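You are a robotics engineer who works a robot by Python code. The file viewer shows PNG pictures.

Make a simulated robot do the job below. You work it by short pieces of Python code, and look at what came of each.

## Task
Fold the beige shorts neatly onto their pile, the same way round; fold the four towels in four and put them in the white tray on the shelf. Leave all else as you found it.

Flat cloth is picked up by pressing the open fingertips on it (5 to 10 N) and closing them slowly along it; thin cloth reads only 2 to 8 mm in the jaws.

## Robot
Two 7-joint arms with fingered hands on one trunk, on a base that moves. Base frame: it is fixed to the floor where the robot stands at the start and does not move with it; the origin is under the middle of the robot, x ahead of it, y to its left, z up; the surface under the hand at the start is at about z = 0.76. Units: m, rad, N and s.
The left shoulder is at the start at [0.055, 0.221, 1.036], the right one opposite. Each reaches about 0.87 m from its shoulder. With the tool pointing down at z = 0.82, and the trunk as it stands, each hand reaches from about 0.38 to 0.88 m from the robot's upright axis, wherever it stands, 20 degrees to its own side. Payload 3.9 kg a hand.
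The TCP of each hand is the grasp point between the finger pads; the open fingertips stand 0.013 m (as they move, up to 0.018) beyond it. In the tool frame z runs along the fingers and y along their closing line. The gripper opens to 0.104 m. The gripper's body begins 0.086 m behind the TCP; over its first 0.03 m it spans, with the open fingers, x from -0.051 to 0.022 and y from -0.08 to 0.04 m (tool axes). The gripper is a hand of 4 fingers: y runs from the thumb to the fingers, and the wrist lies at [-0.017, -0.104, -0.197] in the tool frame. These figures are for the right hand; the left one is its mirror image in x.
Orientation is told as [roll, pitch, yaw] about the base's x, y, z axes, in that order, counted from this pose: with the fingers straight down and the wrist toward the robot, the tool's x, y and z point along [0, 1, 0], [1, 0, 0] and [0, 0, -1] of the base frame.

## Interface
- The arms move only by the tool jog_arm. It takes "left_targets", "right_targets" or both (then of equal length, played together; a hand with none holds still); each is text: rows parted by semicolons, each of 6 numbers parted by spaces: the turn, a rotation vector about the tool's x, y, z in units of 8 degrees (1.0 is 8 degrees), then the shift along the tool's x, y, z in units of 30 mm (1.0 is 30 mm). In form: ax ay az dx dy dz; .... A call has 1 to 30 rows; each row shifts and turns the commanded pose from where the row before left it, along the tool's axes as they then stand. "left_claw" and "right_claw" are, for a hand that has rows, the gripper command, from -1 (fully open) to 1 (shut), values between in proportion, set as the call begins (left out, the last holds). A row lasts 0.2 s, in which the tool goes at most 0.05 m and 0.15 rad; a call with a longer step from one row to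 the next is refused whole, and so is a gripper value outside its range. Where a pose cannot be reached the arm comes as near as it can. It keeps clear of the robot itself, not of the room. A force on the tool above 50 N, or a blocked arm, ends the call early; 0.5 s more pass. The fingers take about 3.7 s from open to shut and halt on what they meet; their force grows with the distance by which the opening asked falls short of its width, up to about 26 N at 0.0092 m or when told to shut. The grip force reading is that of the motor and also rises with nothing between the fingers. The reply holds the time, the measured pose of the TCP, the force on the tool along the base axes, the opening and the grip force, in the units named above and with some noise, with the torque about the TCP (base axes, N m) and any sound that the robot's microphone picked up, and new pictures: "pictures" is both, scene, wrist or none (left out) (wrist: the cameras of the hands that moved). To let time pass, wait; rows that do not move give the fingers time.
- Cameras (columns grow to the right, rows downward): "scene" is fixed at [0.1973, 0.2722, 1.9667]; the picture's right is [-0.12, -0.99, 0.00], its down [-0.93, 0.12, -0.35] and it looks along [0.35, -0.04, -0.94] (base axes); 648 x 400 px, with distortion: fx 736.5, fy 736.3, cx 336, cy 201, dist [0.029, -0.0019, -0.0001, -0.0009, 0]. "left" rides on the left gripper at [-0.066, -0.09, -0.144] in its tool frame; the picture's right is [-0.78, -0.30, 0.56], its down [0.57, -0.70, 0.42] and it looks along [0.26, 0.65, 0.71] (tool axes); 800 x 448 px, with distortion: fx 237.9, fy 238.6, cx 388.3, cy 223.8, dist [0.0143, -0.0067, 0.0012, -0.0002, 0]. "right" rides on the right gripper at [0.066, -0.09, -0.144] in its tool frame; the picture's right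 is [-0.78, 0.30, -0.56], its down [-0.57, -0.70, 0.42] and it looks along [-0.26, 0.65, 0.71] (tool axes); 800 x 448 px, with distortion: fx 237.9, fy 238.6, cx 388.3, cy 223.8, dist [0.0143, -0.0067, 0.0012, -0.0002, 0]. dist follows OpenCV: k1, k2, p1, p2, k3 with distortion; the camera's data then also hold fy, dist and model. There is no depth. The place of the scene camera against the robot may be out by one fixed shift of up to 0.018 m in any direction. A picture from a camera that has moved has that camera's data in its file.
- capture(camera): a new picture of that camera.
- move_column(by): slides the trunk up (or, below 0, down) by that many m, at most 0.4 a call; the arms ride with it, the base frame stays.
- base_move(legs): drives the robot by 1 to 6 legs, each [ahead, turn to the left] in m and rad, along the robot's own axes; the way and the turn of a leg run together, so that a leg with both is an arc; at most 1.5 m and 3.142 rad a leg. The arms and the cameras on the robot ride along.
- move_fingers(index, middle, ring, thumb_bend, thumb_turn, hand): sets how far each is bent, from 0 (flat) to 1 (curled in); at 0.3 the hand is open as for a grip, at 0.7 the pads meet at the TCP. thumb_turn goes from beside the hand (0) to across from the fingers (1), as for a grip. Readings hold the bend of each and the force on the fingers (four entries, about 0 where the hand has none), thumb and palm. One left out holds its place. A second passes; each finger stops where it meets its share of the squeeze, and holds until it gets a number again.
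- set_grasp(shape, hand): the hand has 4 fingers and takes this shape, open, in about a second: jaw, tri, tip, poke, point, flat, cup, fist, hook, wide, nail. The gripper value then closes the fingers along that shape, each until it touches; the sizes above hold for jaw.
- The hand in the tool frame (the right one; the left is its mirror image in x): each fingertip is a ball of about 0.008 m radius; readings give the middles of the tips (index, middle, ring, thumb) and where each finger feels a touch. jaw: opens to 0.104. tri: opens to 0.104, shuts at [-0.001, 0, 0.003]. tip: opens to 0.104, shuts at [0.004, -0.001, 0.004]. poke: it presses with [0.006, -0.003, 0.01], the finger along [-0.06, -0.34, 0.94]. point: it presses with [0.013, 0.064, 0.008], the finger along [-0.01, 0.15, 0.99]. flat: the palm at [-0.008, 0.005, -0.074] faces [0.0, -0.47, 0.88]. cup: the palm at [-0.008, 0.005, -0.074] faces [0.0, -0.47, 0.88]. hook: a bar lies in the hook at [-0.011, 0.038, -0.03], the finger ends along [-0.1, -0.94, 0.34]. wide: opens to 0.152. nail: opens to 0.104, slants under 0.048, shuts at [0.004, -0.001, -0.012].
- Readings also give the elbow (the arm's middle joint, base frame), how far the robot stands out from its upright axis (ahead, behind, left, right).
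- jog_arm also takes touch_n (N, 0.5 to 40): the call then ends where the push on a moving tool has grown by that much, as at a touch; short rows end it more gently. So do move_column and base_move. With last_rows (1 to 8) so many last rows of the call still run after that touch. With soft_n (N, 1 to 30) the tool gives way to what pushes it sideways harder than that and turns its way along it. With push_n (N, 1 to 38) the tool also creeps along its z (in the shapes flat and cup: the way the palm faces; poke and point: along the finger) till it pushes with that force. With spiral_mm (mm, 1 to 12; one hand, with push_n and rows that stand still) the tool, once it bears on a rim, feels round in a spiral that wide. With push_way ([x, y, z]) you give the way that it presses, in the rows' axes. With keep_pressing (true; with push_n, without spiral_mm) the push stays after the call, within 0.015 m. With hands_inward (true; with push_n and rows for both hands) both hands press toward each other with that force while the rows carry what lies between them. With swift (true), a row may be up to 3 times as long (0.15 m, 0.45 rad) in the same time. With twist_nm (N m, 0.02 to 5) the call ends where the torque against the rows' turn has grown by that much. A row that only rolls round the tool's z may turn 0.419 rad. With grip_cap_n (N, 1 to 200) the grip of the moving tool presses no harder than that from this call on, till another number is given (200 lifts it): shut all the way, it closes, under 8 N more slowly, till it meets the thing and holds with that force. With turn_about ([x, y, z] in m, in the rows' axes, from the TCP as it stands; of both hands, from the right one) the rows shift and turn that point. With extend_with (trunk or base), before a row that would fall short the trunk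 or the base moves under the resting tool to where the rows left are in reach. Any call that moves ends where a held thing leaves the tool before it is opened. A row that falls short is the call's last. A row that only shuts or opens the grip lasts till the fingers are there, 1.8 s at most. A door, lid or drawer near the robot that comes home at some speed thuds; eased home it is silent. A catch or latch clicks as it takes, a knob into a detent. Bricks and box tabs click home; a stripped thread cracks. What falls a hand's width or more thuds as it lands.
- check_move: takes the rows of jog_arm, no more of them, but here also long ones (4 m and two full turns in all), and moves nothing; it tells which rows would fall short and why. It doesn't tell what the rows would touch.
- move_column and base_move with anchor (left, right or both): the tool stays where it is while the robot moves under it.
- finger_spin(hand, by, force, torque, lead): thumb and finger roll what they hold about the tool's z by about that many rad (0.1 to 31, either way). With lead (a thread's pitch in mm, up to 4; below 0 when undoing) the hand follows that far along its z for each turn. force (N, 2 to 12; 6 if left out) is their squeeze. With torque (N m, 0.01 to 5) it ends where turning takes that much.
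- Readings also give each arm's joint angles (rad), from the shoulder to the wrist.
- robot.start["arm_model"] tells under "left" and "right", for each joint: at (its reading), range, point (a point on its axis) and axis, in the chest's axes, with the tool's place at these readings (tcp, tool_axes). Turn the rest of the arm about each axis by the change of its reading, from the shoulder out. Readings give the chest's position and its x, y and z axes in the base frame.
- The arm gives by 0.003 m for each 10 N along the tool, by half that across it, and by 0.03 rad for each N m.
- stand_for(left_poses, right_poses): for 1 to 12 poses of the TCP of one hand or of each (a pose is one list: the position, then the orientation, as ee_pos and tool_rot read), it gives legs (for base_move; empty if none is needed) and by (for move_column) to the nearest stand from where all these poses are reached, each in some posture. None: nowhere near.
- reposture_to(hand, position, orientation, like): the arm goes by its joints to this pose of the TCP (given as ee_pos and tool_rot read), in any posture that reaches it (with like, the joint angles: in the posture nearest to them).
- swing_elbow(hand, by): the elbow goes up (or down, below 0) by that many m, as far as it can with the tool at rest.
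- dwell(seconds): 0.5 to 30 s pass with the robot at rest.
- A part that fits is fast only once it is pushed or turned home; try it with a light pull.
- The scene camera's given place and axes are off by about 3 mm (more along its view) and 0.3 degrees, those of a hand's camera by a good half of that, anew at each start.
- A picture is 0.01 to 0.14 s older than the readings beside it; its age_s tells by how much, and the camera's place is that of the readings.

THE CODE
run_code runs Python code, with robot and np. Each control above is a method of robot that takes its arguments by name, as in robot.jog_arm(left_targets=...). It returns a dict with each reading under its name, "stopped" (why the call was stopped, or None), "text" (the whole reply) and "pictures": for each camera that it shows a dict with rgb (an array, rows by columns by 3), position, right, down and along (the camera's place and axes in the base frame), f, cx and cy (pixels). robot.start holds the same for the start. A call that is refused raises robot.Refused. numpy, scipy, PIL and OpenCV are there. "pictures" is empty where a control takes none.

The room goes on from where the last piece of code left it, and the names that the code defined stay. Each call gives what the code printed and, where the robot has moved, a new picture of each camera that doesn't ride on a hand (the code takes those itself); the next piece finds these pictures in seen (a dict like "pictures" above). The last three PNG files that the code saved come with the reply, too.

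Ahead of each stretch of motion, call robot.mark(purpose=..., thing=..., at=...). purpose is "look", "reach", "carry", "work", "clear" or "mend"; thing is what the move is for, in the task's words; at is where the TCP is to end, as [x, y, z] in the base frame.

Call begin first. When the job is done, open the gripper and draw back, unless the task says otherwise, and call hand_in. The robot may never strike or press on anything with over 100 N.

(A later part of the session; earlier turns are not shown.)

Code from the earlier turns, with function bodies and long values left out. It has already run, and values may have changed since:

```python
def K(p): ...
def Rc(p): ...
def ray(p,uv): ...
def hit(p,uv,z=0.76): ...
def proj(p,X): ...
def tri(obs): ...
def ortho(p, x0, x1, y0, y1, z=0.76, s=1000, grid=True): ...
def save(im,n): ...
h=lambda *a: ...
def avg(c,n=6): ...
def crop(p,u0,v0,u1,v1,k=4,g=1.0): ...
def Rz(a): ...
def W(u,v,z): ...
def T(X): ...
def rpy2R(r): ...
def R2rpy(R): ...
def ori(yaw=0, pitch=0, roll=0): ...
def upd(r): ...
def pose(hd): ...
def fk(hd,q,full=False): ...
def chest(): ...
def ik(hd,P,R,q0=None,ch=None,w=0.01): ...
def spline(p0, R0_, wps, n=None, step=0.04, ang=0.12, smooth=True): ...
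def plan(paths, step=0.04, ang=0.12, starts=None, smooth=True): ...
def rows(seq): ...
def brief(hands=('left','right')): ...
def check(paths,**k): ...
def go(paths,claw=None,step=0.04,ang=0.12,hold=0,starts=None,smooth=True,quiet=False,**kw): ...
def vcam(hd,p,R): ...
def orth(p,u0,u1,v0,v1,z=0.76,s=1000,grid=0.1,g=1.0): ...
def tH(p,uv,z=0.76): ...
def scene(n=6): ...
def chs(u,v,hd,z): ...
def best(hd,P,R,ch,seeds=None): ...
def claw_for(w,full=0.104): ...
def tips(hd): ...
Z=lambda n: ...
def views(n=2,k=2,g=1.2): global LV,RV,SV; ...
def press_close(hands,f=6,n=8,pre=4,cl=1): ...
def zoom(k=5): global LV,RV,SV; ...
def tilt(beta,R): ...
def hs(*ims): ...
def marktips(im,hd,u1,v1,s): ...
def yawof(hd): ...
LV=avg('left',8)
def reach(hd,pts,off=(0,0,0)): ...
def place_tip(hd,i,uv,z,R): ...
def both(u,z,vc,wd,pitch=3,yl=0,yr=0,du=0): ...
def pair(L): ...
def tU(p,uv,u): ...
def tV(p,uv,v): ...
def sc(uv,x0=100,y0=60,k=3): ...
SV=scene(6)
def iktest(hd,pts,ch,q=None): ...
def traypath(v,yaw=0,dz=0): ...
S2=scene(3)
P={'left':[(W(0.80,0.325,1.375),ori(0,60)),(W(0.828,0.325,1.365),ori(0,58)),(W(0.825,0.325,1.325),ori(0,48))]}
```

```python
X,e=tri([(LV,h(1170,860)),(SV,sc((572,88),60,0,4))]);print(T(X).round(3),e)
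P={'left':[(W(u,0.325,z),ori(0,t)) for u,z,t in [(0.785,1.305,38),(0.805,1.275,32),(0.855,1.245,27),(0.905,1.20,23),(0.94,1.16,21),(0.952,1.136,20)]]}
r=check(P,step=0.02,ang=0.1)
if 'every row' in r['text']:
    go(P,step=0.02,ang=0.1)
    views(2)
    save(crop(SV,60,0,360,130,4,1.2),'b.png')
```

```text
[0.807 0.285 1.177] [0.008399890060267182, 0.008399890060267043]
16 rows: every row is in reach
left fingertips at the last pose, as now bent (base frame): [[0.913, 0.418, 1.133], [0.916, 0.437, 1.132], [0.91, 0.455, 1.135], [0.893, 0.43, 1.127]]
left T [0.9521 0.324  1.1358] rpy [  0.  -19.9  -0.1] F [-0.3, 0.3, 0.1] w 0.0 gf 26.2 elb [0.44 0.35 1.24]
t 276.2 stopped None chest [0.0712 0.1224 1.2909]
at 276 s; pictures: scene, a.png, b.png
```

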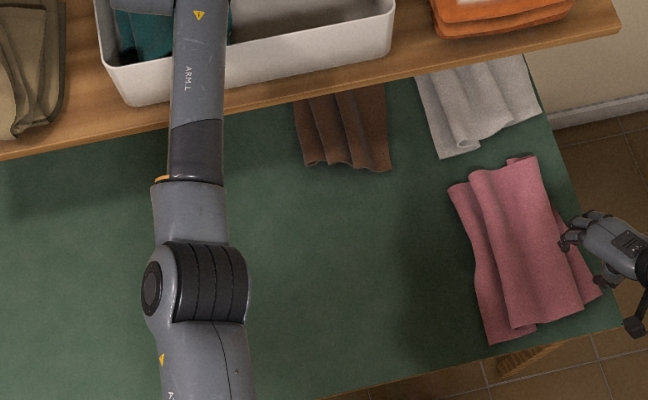

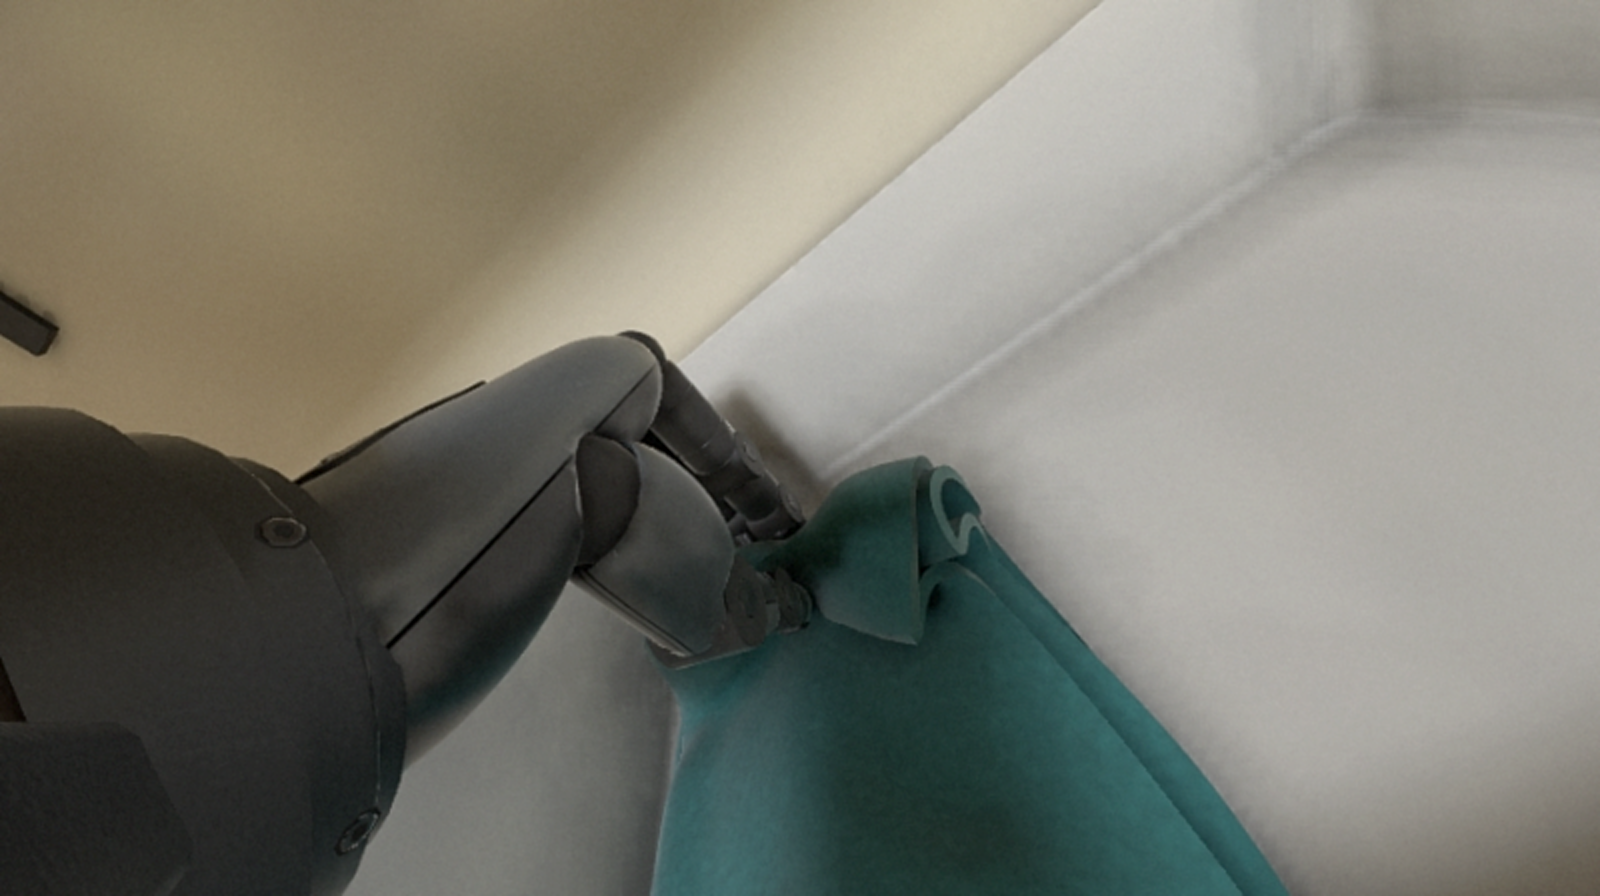

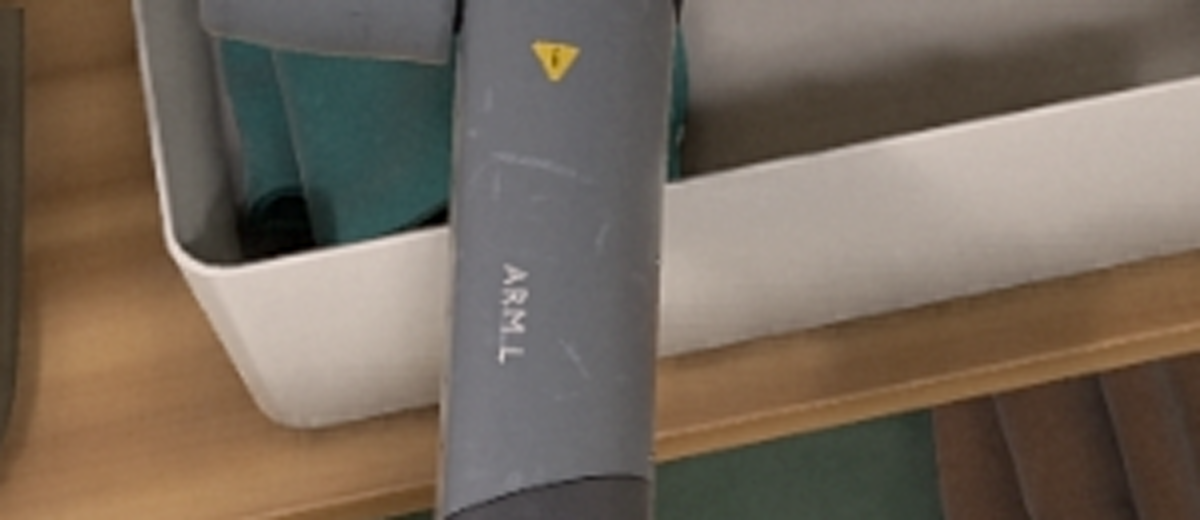

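```python
for uv in [(245,215),(290,190),(320,240),(440,205),(278,55),(220,50),(688,80),(680,170)]:
    print(uv,[tH(SV,sc(uv,60,0,4),z).round(3).tolist() for z in (1.105,1.12)])
for uv in [(1285,893),(1250,893),(1090,655),(985,530),(655,890),(680,720),(915,640),(925,458)]:
    print('L',uv,[tH(LV,h(*uv),z).round(3).tolist() for z in (1.11,1.13,1.15)])
for u,t in [(0.965,20),(0.975,24),(0.985,28)]:
    check({'left':[(W(u,0.325,1.136),ori(0,t))]})
print(tips('left').round(3))
save(crop(SV,80,0,260,90,7,1.8),'b.png')
```

```text
(245, 215) [[0.83, 0.412, 1.105], [0.819, 0.409, 1.12]]
(290, 190) [[0.836, 0.396, 1.105], [0.826, 0.393, 1.12]]
(320, 240) [[0.814, 0.389, 1.105], [0.804, 0.386, 1.12]]
(440, 205) [[0.819, 0.348, 1.105], [0.809, 0.346, 1.12]]
(278, 55) [[0.89, 0.392, 1.105], [0.879, 0.39, 1.12]]
(220, 50) [[0.897, 0.411, 1.105], [0.885, 0.409, 1.12]]
(688, 80) [[0.848, 0.257, 1.105], [0.838, 0.257, 1.12]]
(680, 170) [[0.814, 0.267, 1.105], [0.804, 0.266, 1.12]]
L (1285, 893) [[0.839, 0.256, 1.11], [0.836, 0.257, 1.13], [0.833, 0.257, 1.15]]
L (1250, 893) [[0.84, 0.261, 1.11], [0.837, 0.26, 1.13], [0.833, 0.26, 1.15]]
L (1090, 655) [[0.884, 0.259, 1.11], [0.874, 0.259, 1.13], [0.863, 0.259, 1.15]]
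L (985, 530) [[0.932, 0.262, 1.11], [0.914, 0.262, 1.13], [0.897, 0.261, 1.15]]
L (655, 890) [[0.878, 0.405, 1.11], [0.869, 0.383, 1.13], [0.86, 0.36, 1.15]]
L (680, 720) [[0.928, 0.4, 1.11], [0.911, 0.379, 1.13], [0.894, 0.357, 1.15]]
L (915, 640) [[0.909, 0.298, 1.11], [0.895, 0.292, 1.13], [0.881, 0.286, 1.15]]
L (925, 458) [[0.979, 0.265, 1.11], [0.954, 0.264, 1.13], [0.93, 0.263, 1.15]]
1 rows: every row is in reach
left fingertips at the last pose, as now bent (base frame): [[0.924, 0.421, 1.133], [0.927, 0.439, 1.132], [0.922, 0.457, 1.136], [0.904, 0.432, 1.126]]
1 rows: every row is in reach
left fingertips at the last pose, as now bent (base frame): [[0.934, 0.422, 1.133], [0.938, 0.44, 1.133], [0.932, 0.458, 1.137], [0.915, 0.434, 1.124]]
2 rows: left hand would fall short: row 2 (row 2: the arm is stretched; short by 0.013 m and 0.052 rad; the last pose is in reach with the trunk moved by -0.05 m; with extend_with the robot looks for a place from which the rows are in reach)
left fingertips at the last pose, as now bent (base frame): [[0.944, 0.423, 1.133], [0.948, 0.441, 1.133], [0.942, 0.459, 1.137], [0.925, 0.435, 1.123]]
[[0.951 0.317 1.132]
 [0.956 0.336 1.132]
 [0.953 0.352 1.136]
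 [0.933 0.331 1.126]]
at 276 s; pictures: scene, b.png
```

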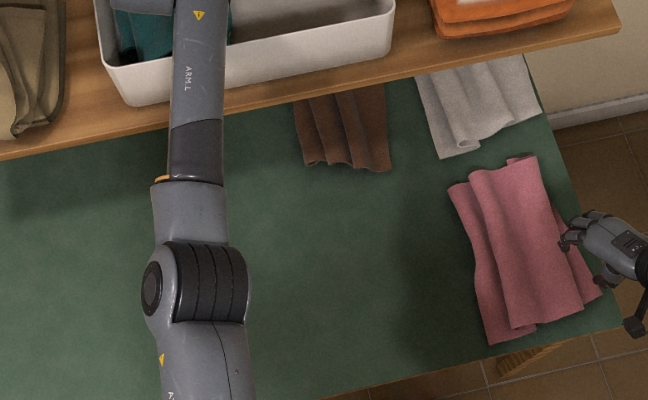

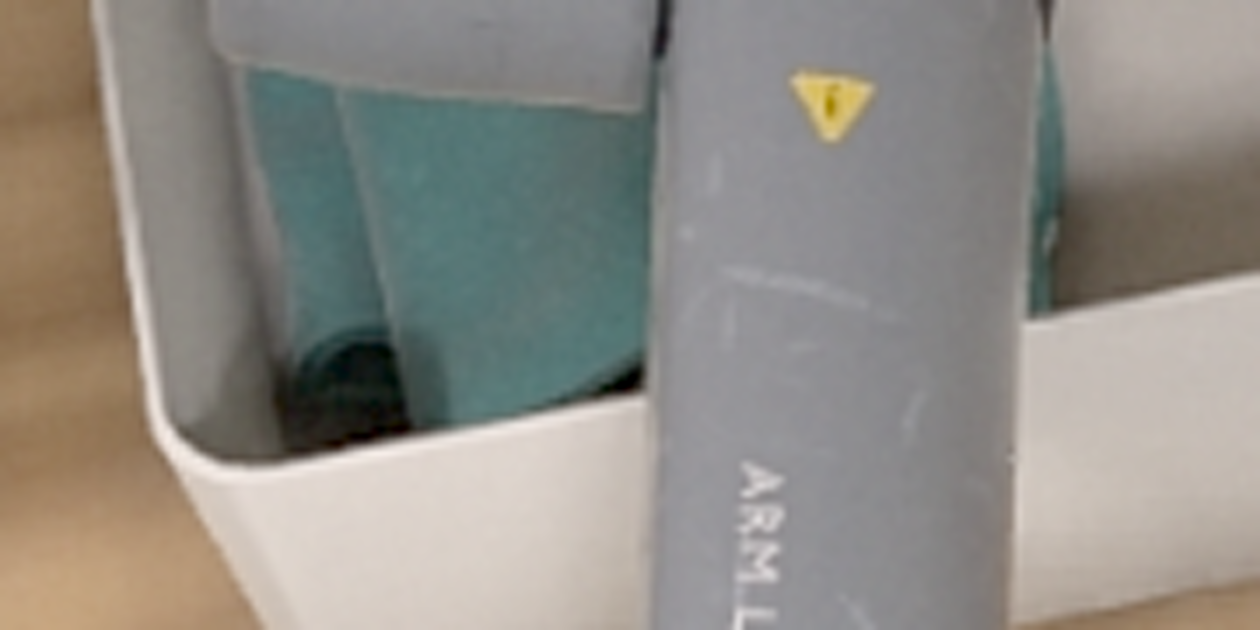

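```python
go({'left':[(W(0.973,0.325,1.134),ori(0,23.5))]},step=0.01)
robot.mark(purpose='clear',thing='teal towel',at=W(0.86,0.325,1.25).tolist())
upd(robot.jog_arm(left_targets=Z(4),left_claw=claw_for(0.032)));brief(['left']);print(tips('left').round(3))
A=avg('left',2)
go({'left':[(W(0.968,0.325,1.175),ori(0,24)),(W(0.93,0.325,1.225),ori(0,22)),(W(0.86,0.325,1.255),ori(0,18))]},step=0.025)
views(2)
save(crop(A,0,0,800,448,2,1.2),'b.png')
save(crop(SV,60,0,360,130,4,1.5),'c.png')
```

```text
left T [0.9727 0.3248 1.1366] rpy [ -0.1 -23.4  -0.2] F [0.3, -0.2, 0.8] w 0.0 gf 26.1 elb [0.45 0.34 1.28]
t 278.3 stopped None chest [0.071  0.1224 1.2824]
left T [0.9731 0.3248 1.1344] rpy [ -0.2 -23.6  -0.2] F [0.5, 0.3, 0.4] w 0.029 gf 1.5 elb [0.45 0.35 1.27]
t 280.2 stopped None chest [0.0711 0.1223 1.2823]
[[0.997 0.316 1.141]
 [0.996 0.336 1.141]
 [0.992 0.356 1.143]
 [0.959 0.324 1.127]]
left T [0.8605 0.3248 1.2545] rpy [  0.  -17.9   0.2] F [0.5, 0.4, -0.7] w 0.0316 gf 0.1 elb [0.41 0.48 1.26]
t 282.6 stopped None chest [0.0719 0.1224 1.2901]
at 283 s; pictures: scene, a.png, b.png, c.png
```

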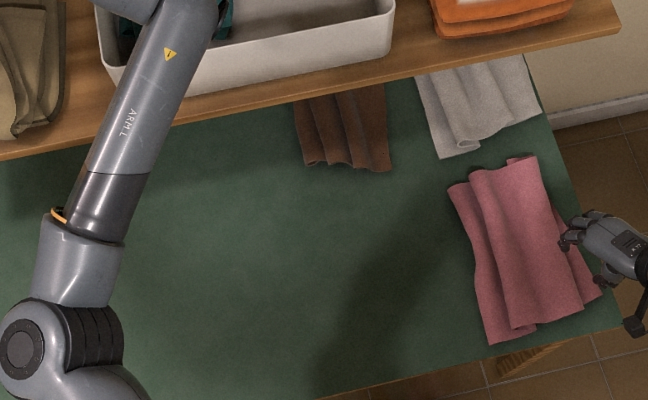

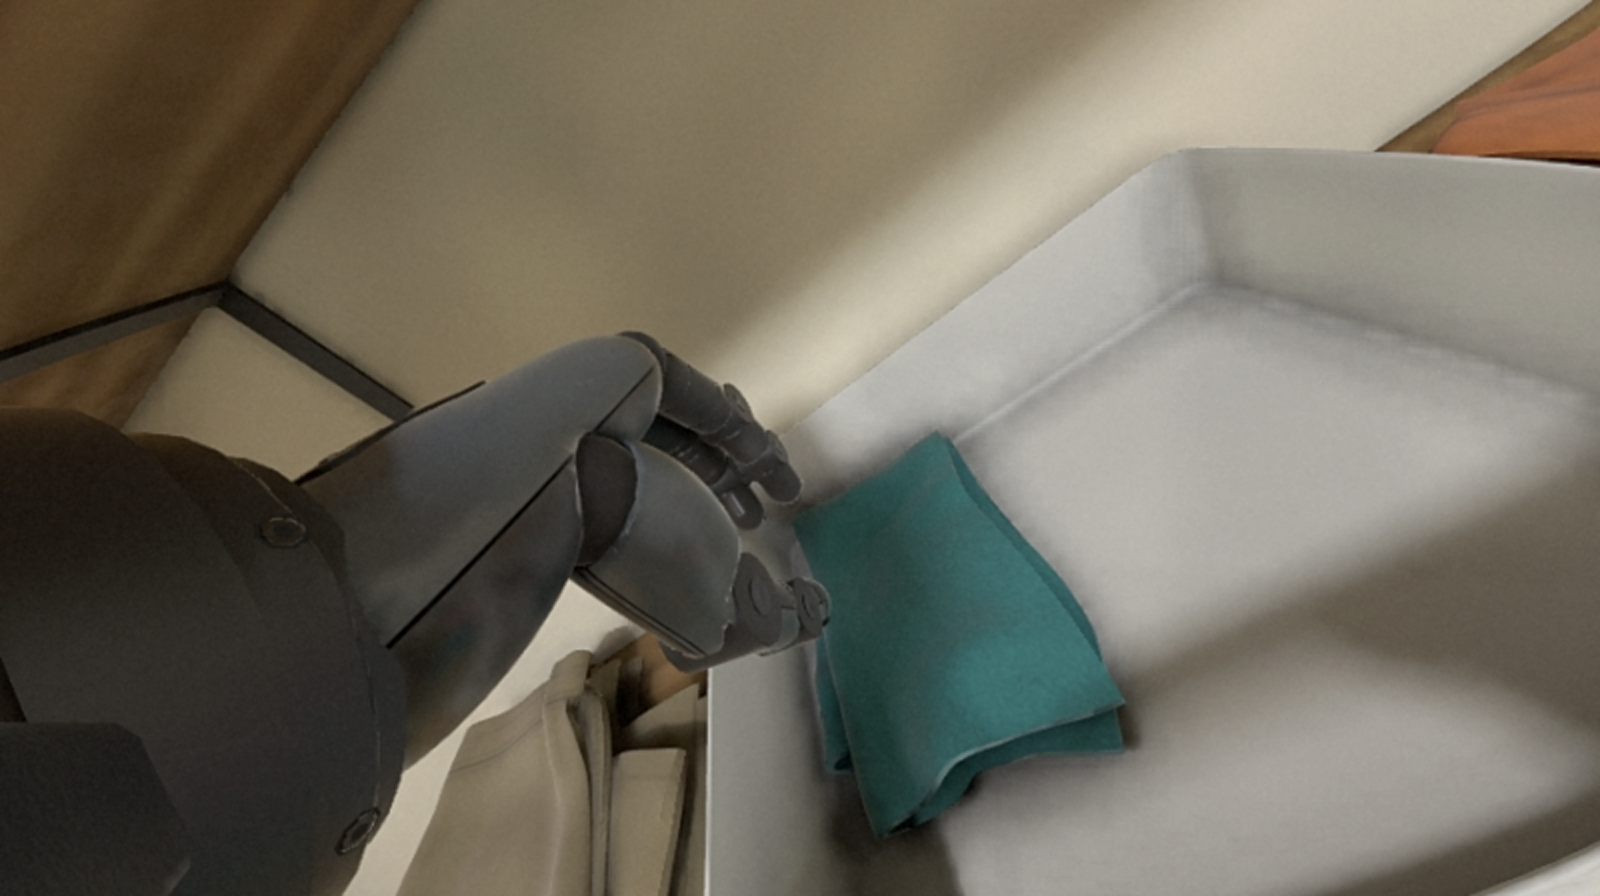

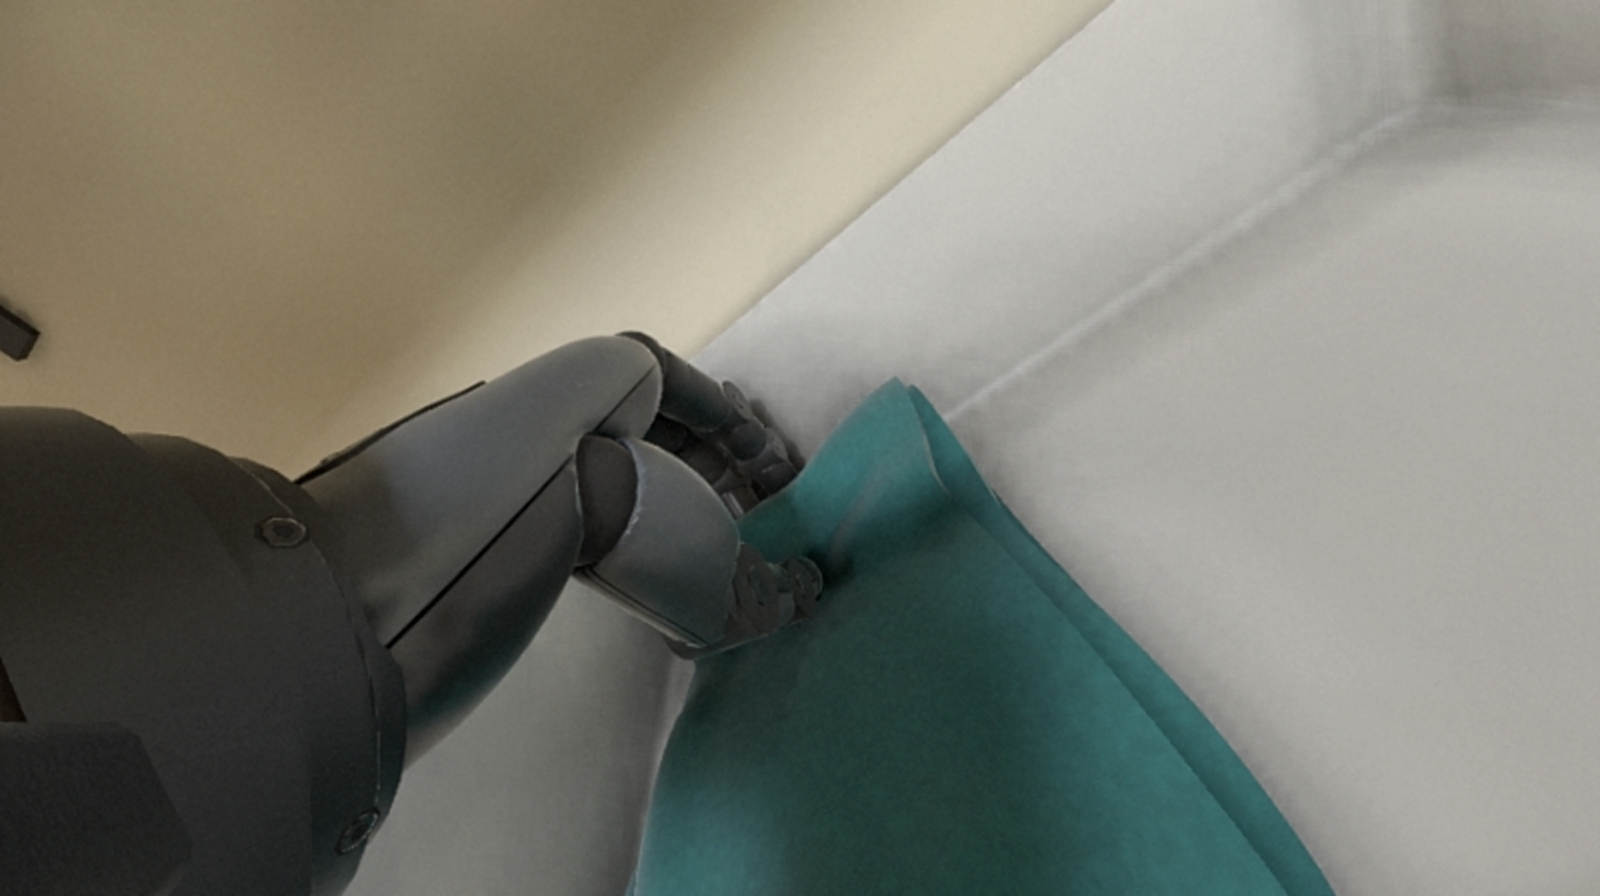

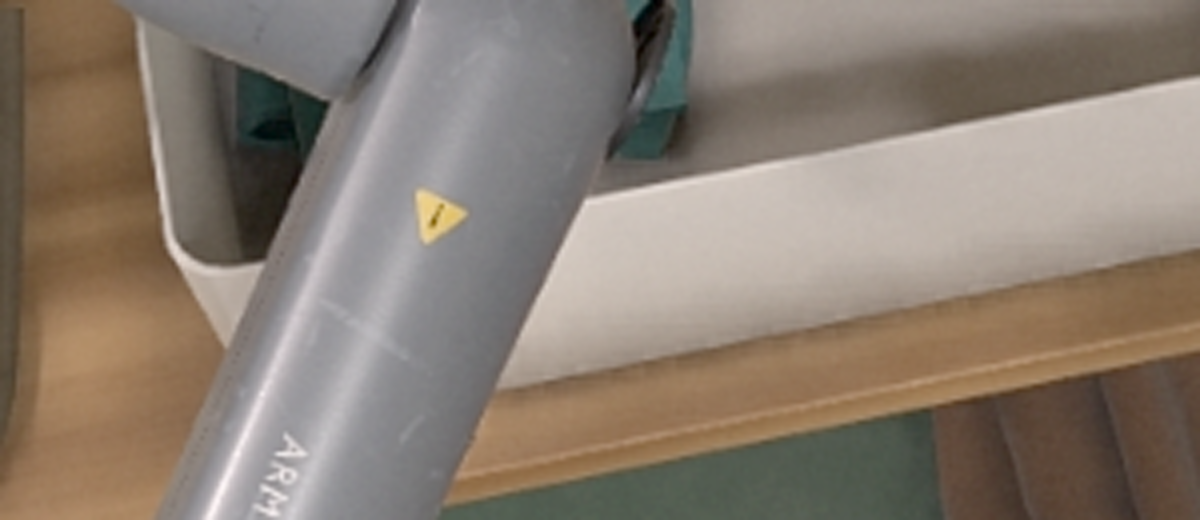

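```python
LV=avg('left',8)
save(crop(LV,380,200,590,440,5,1.9),'a.png')
save(orth(LV,0.74,1.06,0.18,0.46,1.115,3000,0.05,1.8),'b.png')
```

```text
at 283 s; pictures: a.png, b.png
```

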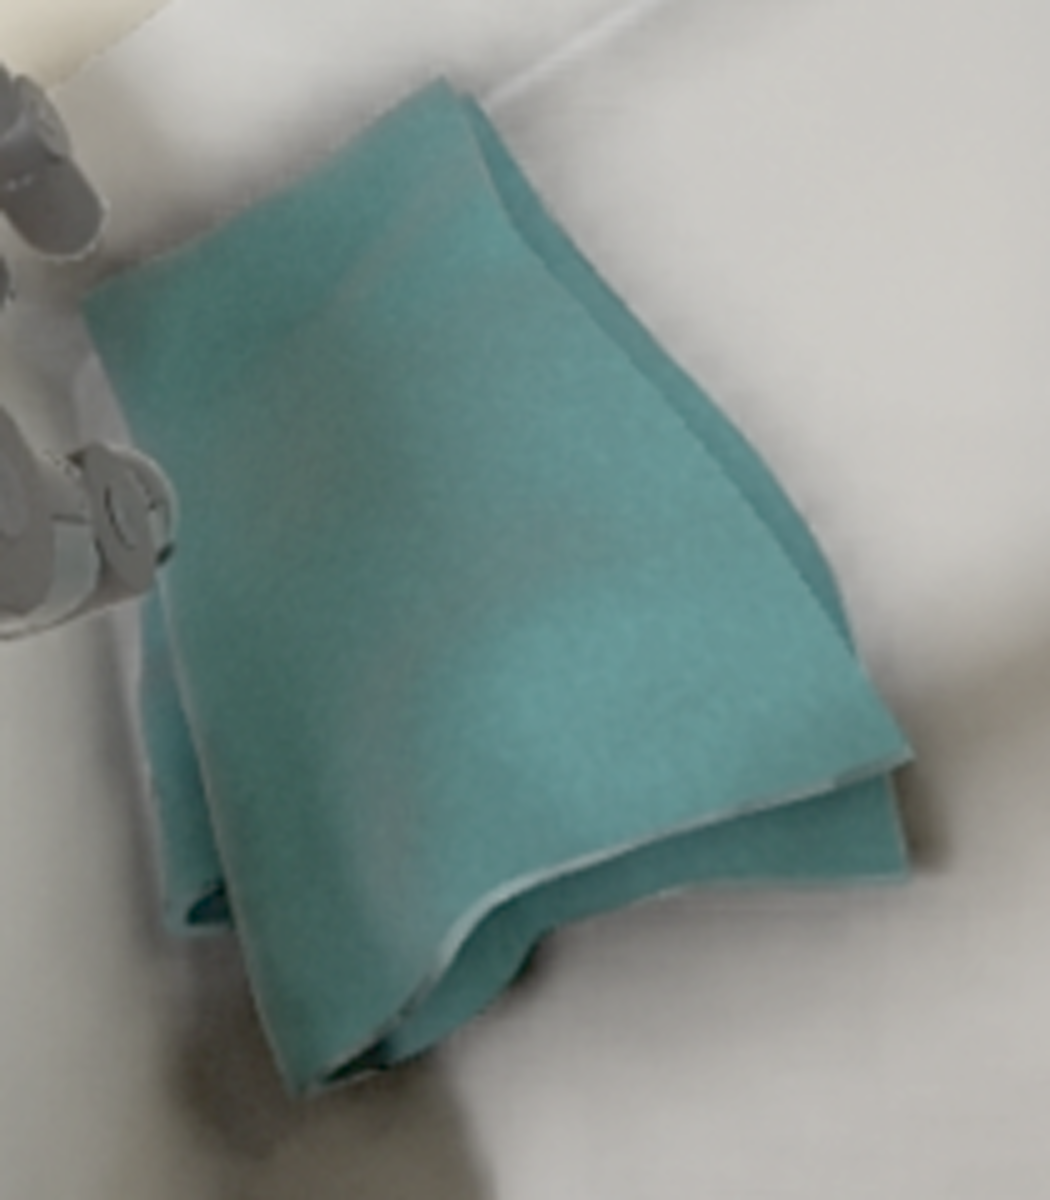

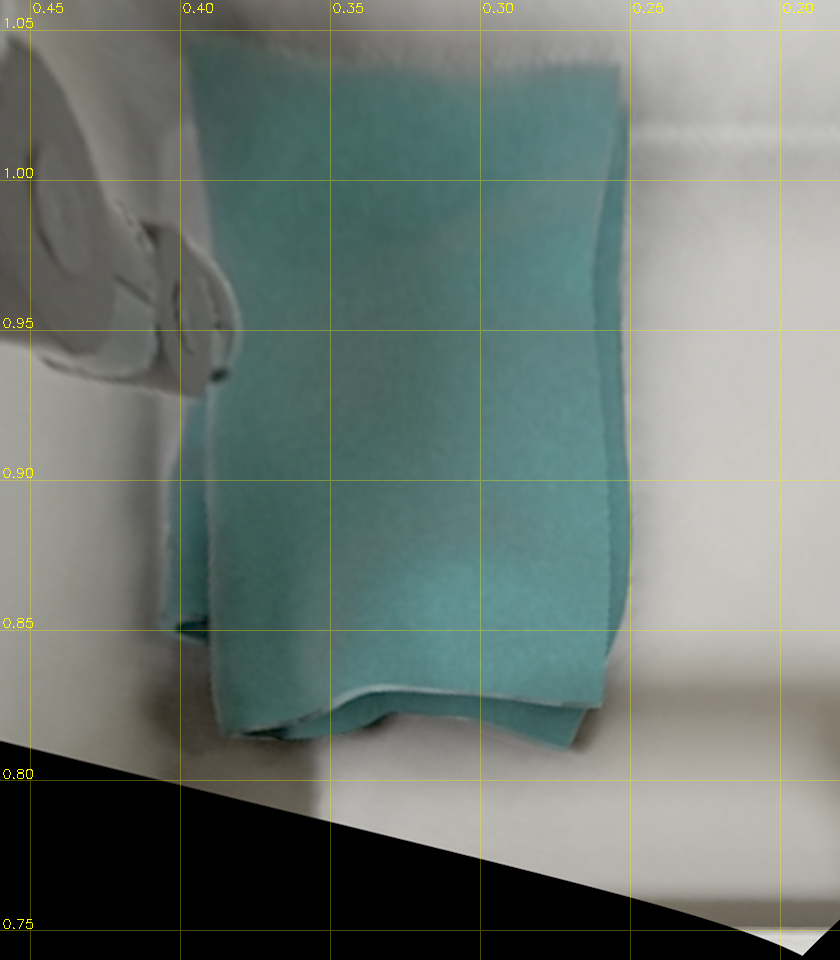

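```python
RV=avg('right',4)
for uv in [(266,433),(340,515),(408,580),(400,388),(500,365),(590,352)]: print('R',uv,tH(RV,h(*uv),0.762).round(3))
for uv in [(380,485),(480,452),(600,405)]: print('pleat',uv,tH(RV,h(*uv),0.785).round(3))
save(orth(RV,0.34,0.62,-0.28,0.02,0.765,3000,0.05,1.3),'a.png')
save(orth(scene(4),0.34,0.62,-0.28,0.02,0.765,3000,0.05,1.3),'b.png')
for yaw in [-10,-25,-40,-60,-90]:
    P={'left':[(W(0.70,0.30,1.27),ori(0,18)),(W(0.58,0.2,1.15),ori(yaw*0.4,8)),(W(0.48,0.04,0.95),ori(yaw*0.8,3)),(W(0.415,-0.05,0.82),ori(yaw,3)),(W(0.405,-0.056,0.772),ori(yaw,3))]}
    print(yaw);check(P,step=0.045,ang=0.14)
```

```text
R (266, 433) [ 0.376 -0.033  0.762]
R (340, 515) [ 0.377 -0.075  0.762]
R (408, 580) [ 0.381 -0.112  0.762]
R (400, 388) [ 0.425 -0.032  0.762]
R (500, 365) [ 0.471 -0.036  0.762]
R (590, 352) [ 0.523 -0.047  0.762]
pleat (380, 485) [ 0.389 -0.079  0.785]
pleat (480, 452) [ 0.425 -0.084  0.785]
pleat (600, 405) [ 0.488 -0.088  0.785]
-10
20 rows: every row is in reach
left fingertips at the last pose, as now bent (base frame): [[0.431, -0.022, 0.77], [0.433, -0.002, 0.77], [0.434, 0.019, 0.774], [0.383, -0.009, 0.768]]
-25
20 rows: every row is in reach
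left fingertips at the last pose, as now bent (base frame): [[0.427, -0.027, 0.769], [0.434, -0.008, 0.769], [0.44, 0.012, 0.773], [0.384, -0.003, 0.768]]
-40
20 rows: every row is in reach
left fingertips at the last pose, as now bent (base frame): [[0.423, -0.032, 0.769], [0.434, -0.015, 0.769], [0.446, 0.002, 0.773], [0.387, 0.003, 0.768]]
-60
20 rows: every row is in reach
left fingertips at the last pose, as now bent (base frame): [[0.415, -0.036, 0.769], [0.431, -0.024, 0.769], [0.448, -0.011, 0.773], [0.393, 0.009, 0.768]]
-90
21 rows: every row is in reach
left fingertips at the last pose, as now bent (base frame): [[0.401, -0.036, 0.769], [0.421, -0.034, 0.769], [0.442, -0.031, 0.773], [0.405, 0.014, 0.768]]
at 283 s; pictures: scene, a.png, b.png
```

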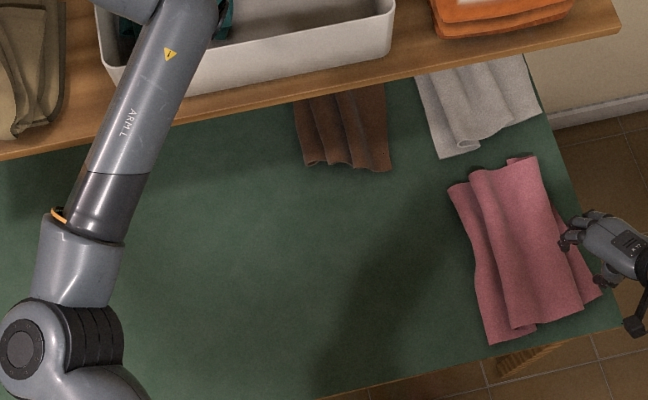

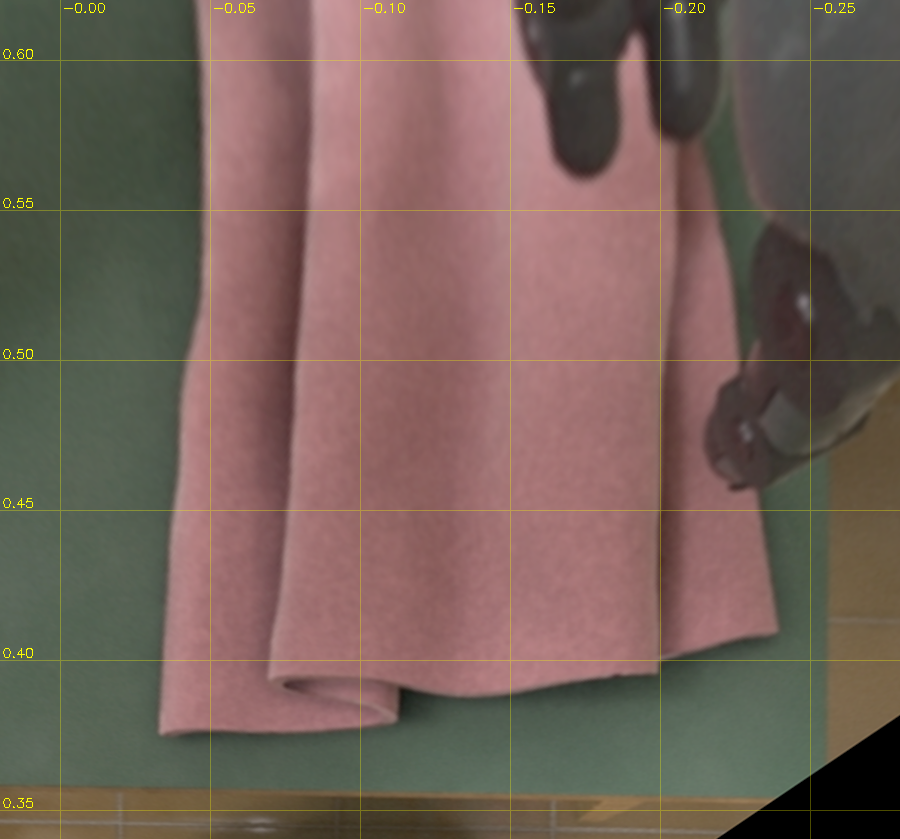

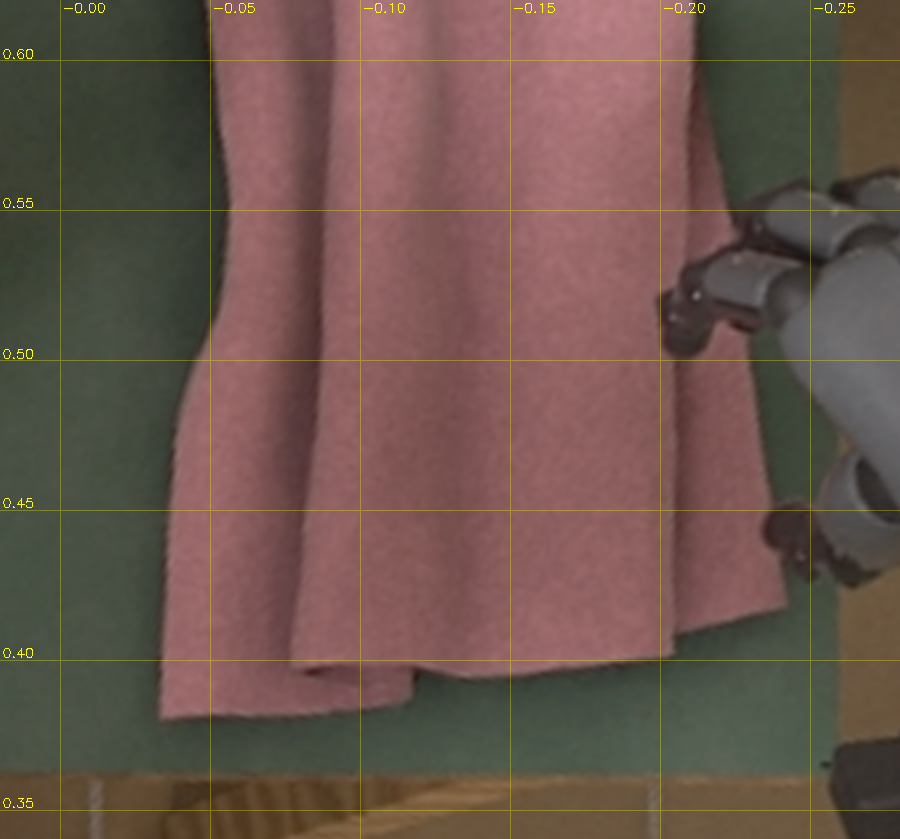

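```python
R=ori(-3,3)
P={'left':[(W(0.70,0.30,1.27),ori(0,18)),(W(0.58,0.2,1.15),ori(-5,8)),(W(0.48,0.04,0.95),ori(-8,3)),(W(0.415,-0.045,0.83),R),(W(0.403,-0.055,0.80),R)],
   'right':[(W(0.45,-0.21,0.868),ori(20,3)),(W(0.45,-0.24,0.87),ori(20,3)),(W(0.45,-0.275,0.87),ori(20,3)),(W(0.45,-0.285,0.87),ori(20,3)),(W(0.45,-0.285,0.869),ori(20,3))]}
r=check(P,step=0.04,ang=0.14)
if 'every row' in r['text']:
    robot.mark(purpose='reach',thing='pink towel',at=W(0.403,-0.055,0.772).tolist())
    go(P,claw={'left':claw_for(0.047)},step=0.04,ang=0.14)
    views(3)
    print(tips('left').round(3))
    save(crop(scene(8),90,0,290,80,7,1.9),'c.png')
```

```text
21 rows: every row is in reach
left fingertips at the last pose, as now bent (base frame): [[0.43, -0.018, 0.797], [0.429, 0.002, 0.797], [0.428, 0.023, 0.801], [0.381, -0.012, 0.796]]
right fingertips at the last pose, as now bent (base frame): [[0.503, -0.211, 0.867], [0.512, -0.23, 0.867], [0.521, -0.249, 0.871], [0.447, -0.249, 0.864]]
left T [ 0.402  -0.054   0.8003] rpy [ 0.3 -2.9 -3.1] F [0.4, 0.2, -0.4] w 0.0455 gf 0.1 elb [0.3  0.31 1.05]
right T [ 0.4494 -0.2851  0.8691] rpy [ 0.1 -3.3 20.1] F [0.2, -0.4, -0.1] w 0.0481 gf 0.0 elb [ 0.09 -0.39  1.29]
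t 287.3 stopped None chest [0.0713 0.1223 1.2901]
[[ 0.432 -0.066  0.798]
 [ 0.435 -0.045  0.798]
 [ 0.435 -0.023  0.801]
 [ 0.371 -0.052  0.796]]
at 287 s; pictures: scene, a.png, b.png, c.png
```

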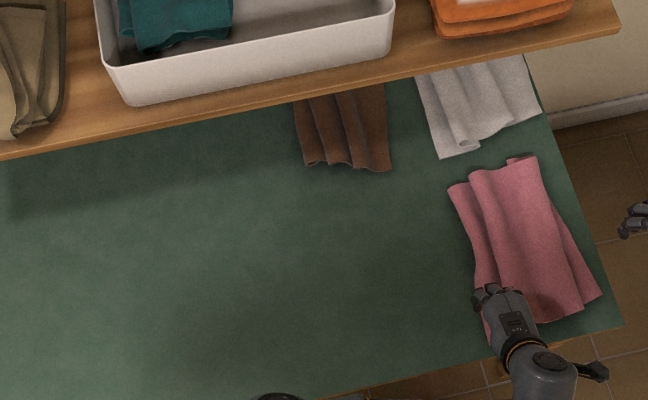

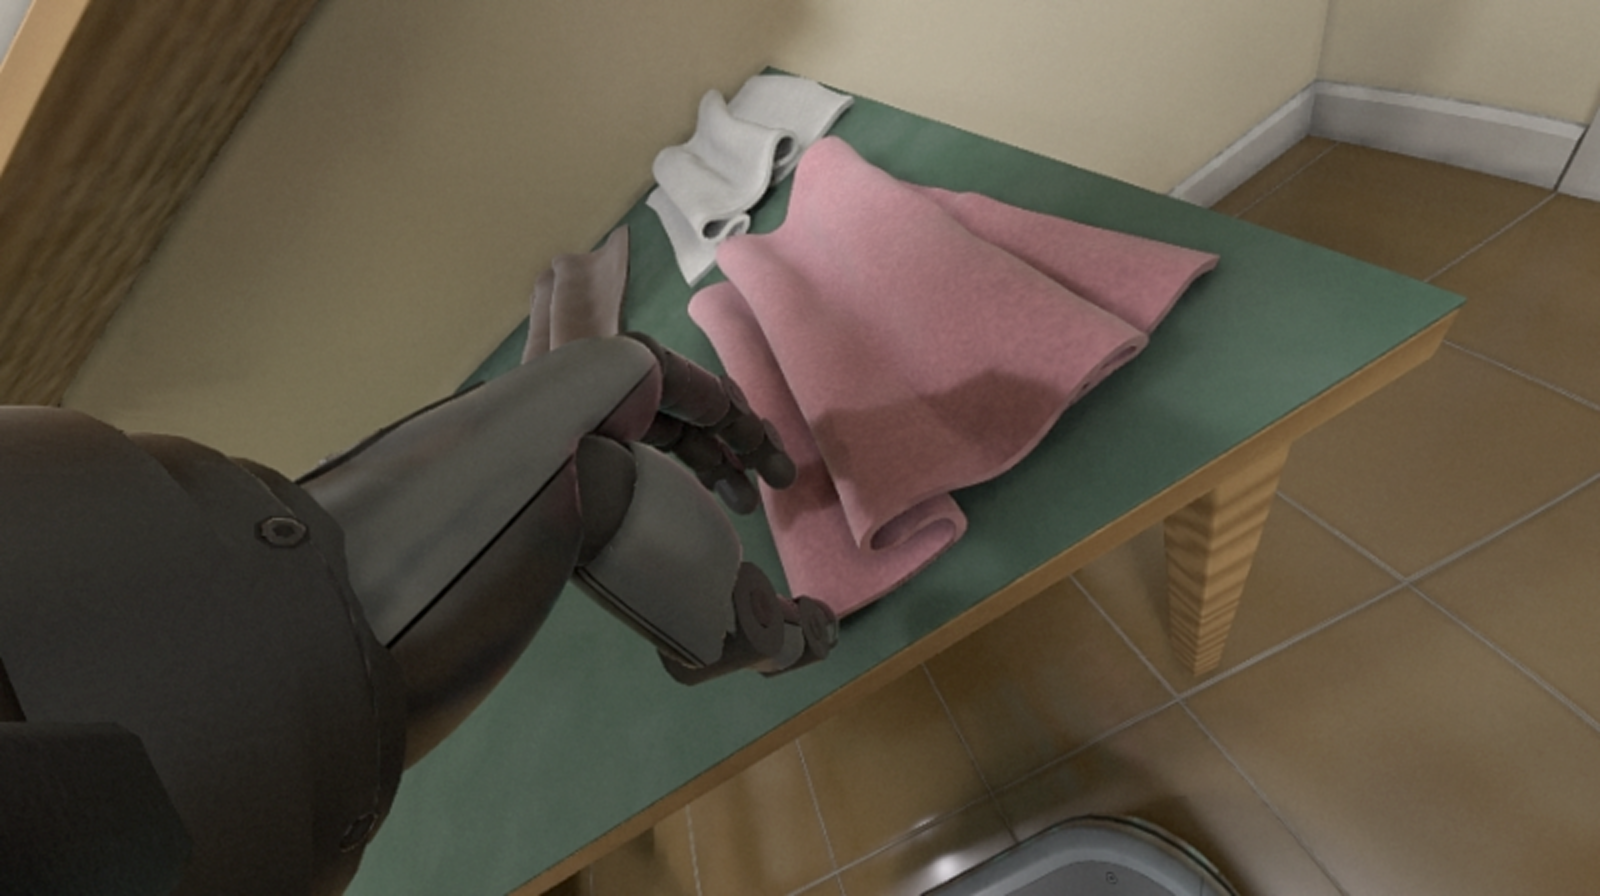

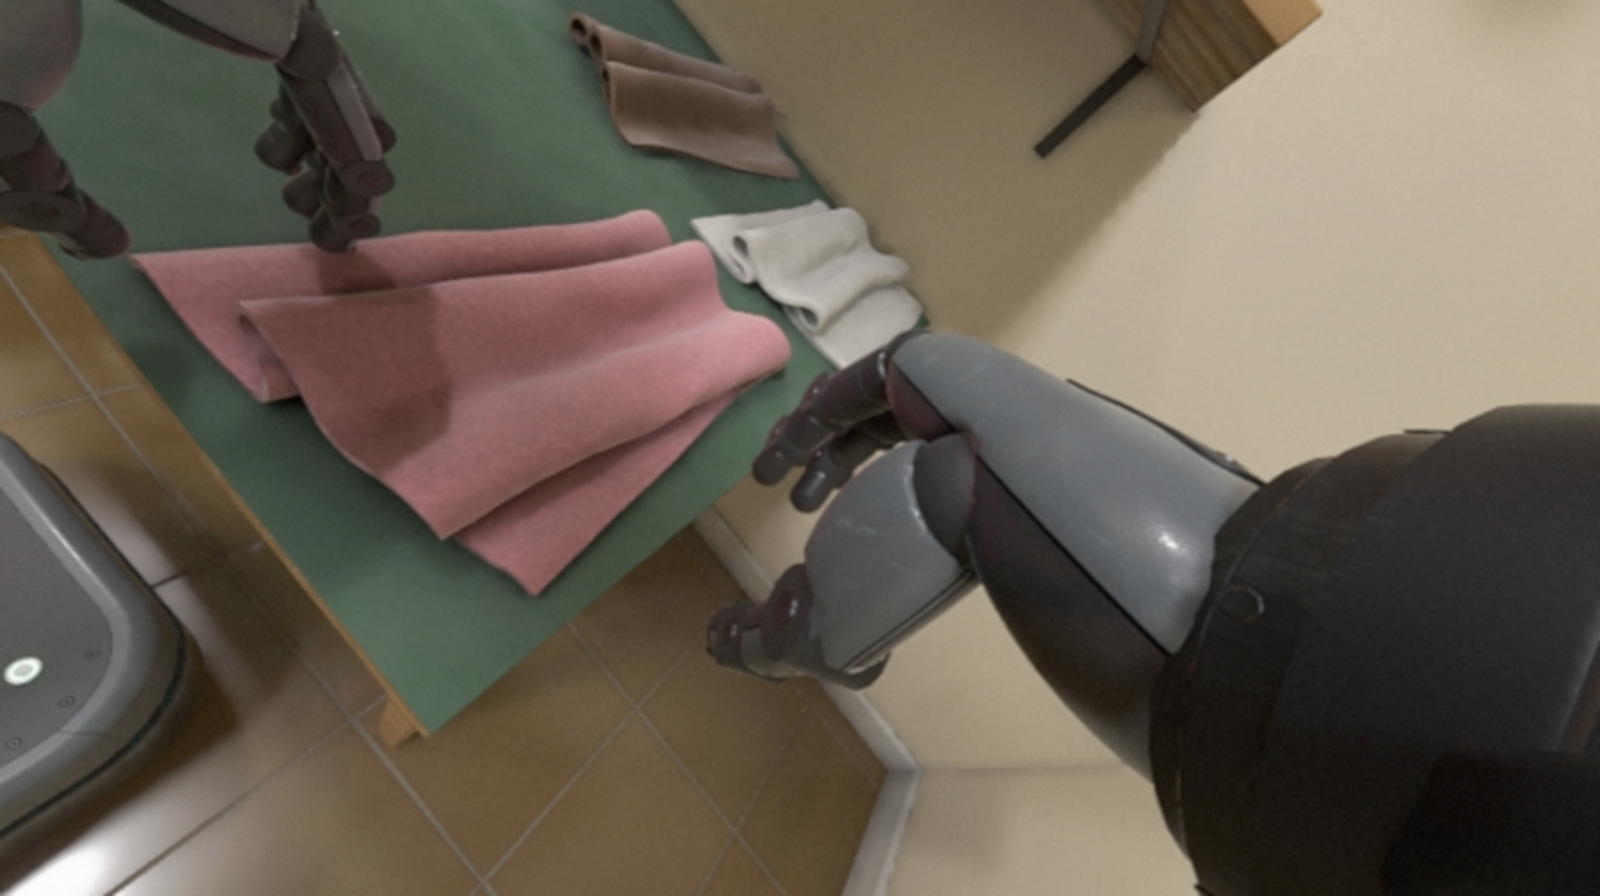

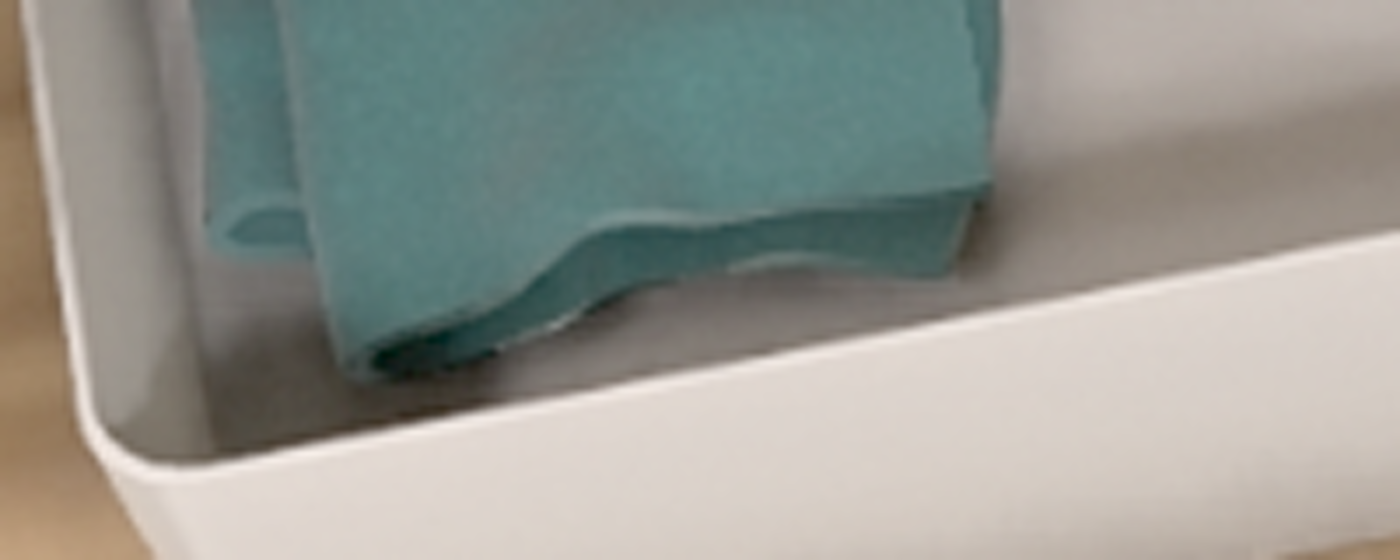

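```python
for uv in [(845,615),(900,585),(790,592),(762,500)]: print('L',uv,tH(LV,h(*uv),0.762).round(3))
print(tH(LV,h(862,548),0.78).round(3),tH(LV,h(815,440),0.783).round(3))
go({'left':[(W(0.402,-0.056,0.777),ori(-3,3))]},step=0.012)
press_close(['left'],f=6,n=6,pre=4)
zoom()
```

```text
L (845, 615) [ 0.383 -0.051  0.762]
L (900, 585) [ 0.38  -0.077  0.762]
L (790, 592) [ 0.406 -0.032  0.762]
L (762, 500) [ 0.459 -0.036  0.762]
[ 0.392 -0.075  0.78 ] [ 0.449 -0.081  0.783]
left T [ 0.4022 -0.0559  0.7766] rpy [-0.3 -3.3 -3. ] F [0.2, 0.6, -0.4] w 0.0455 gf 0.1 elb [0.29 0.31 1.05]
t 288.2 stopped None chest [0.0714 0.1225 1.2905]
left T [ 0.4023 -0.0566  0.7719] rpy [-0.4 -3.2 -3. ] F [0.4, 1.7, 5.9] w 0.0473 gf 0.1 elb [0.29 0.3  1.05]
t 289.4 stopped None chest [0.0709 0.123  1.2906]
left T [ 0.4026 -0.0566  0.7724] rpy [-0.6 -3.6 -3. ] F [1.3, 0.8, 6.5] w 0.0 gf 26.1 elb [0.29 0.31 1.05]
t 293.4 stopped None chest [0.0709 0.1229 1.2906]
left [[0.411, -0.064, 0.767], [0.416, -0.046, 0.77], [0.407, -0.027, 0.773], [0.397, -0.056, 0.769]]
at 293 s; pictures: scene, a.png, b.png
```

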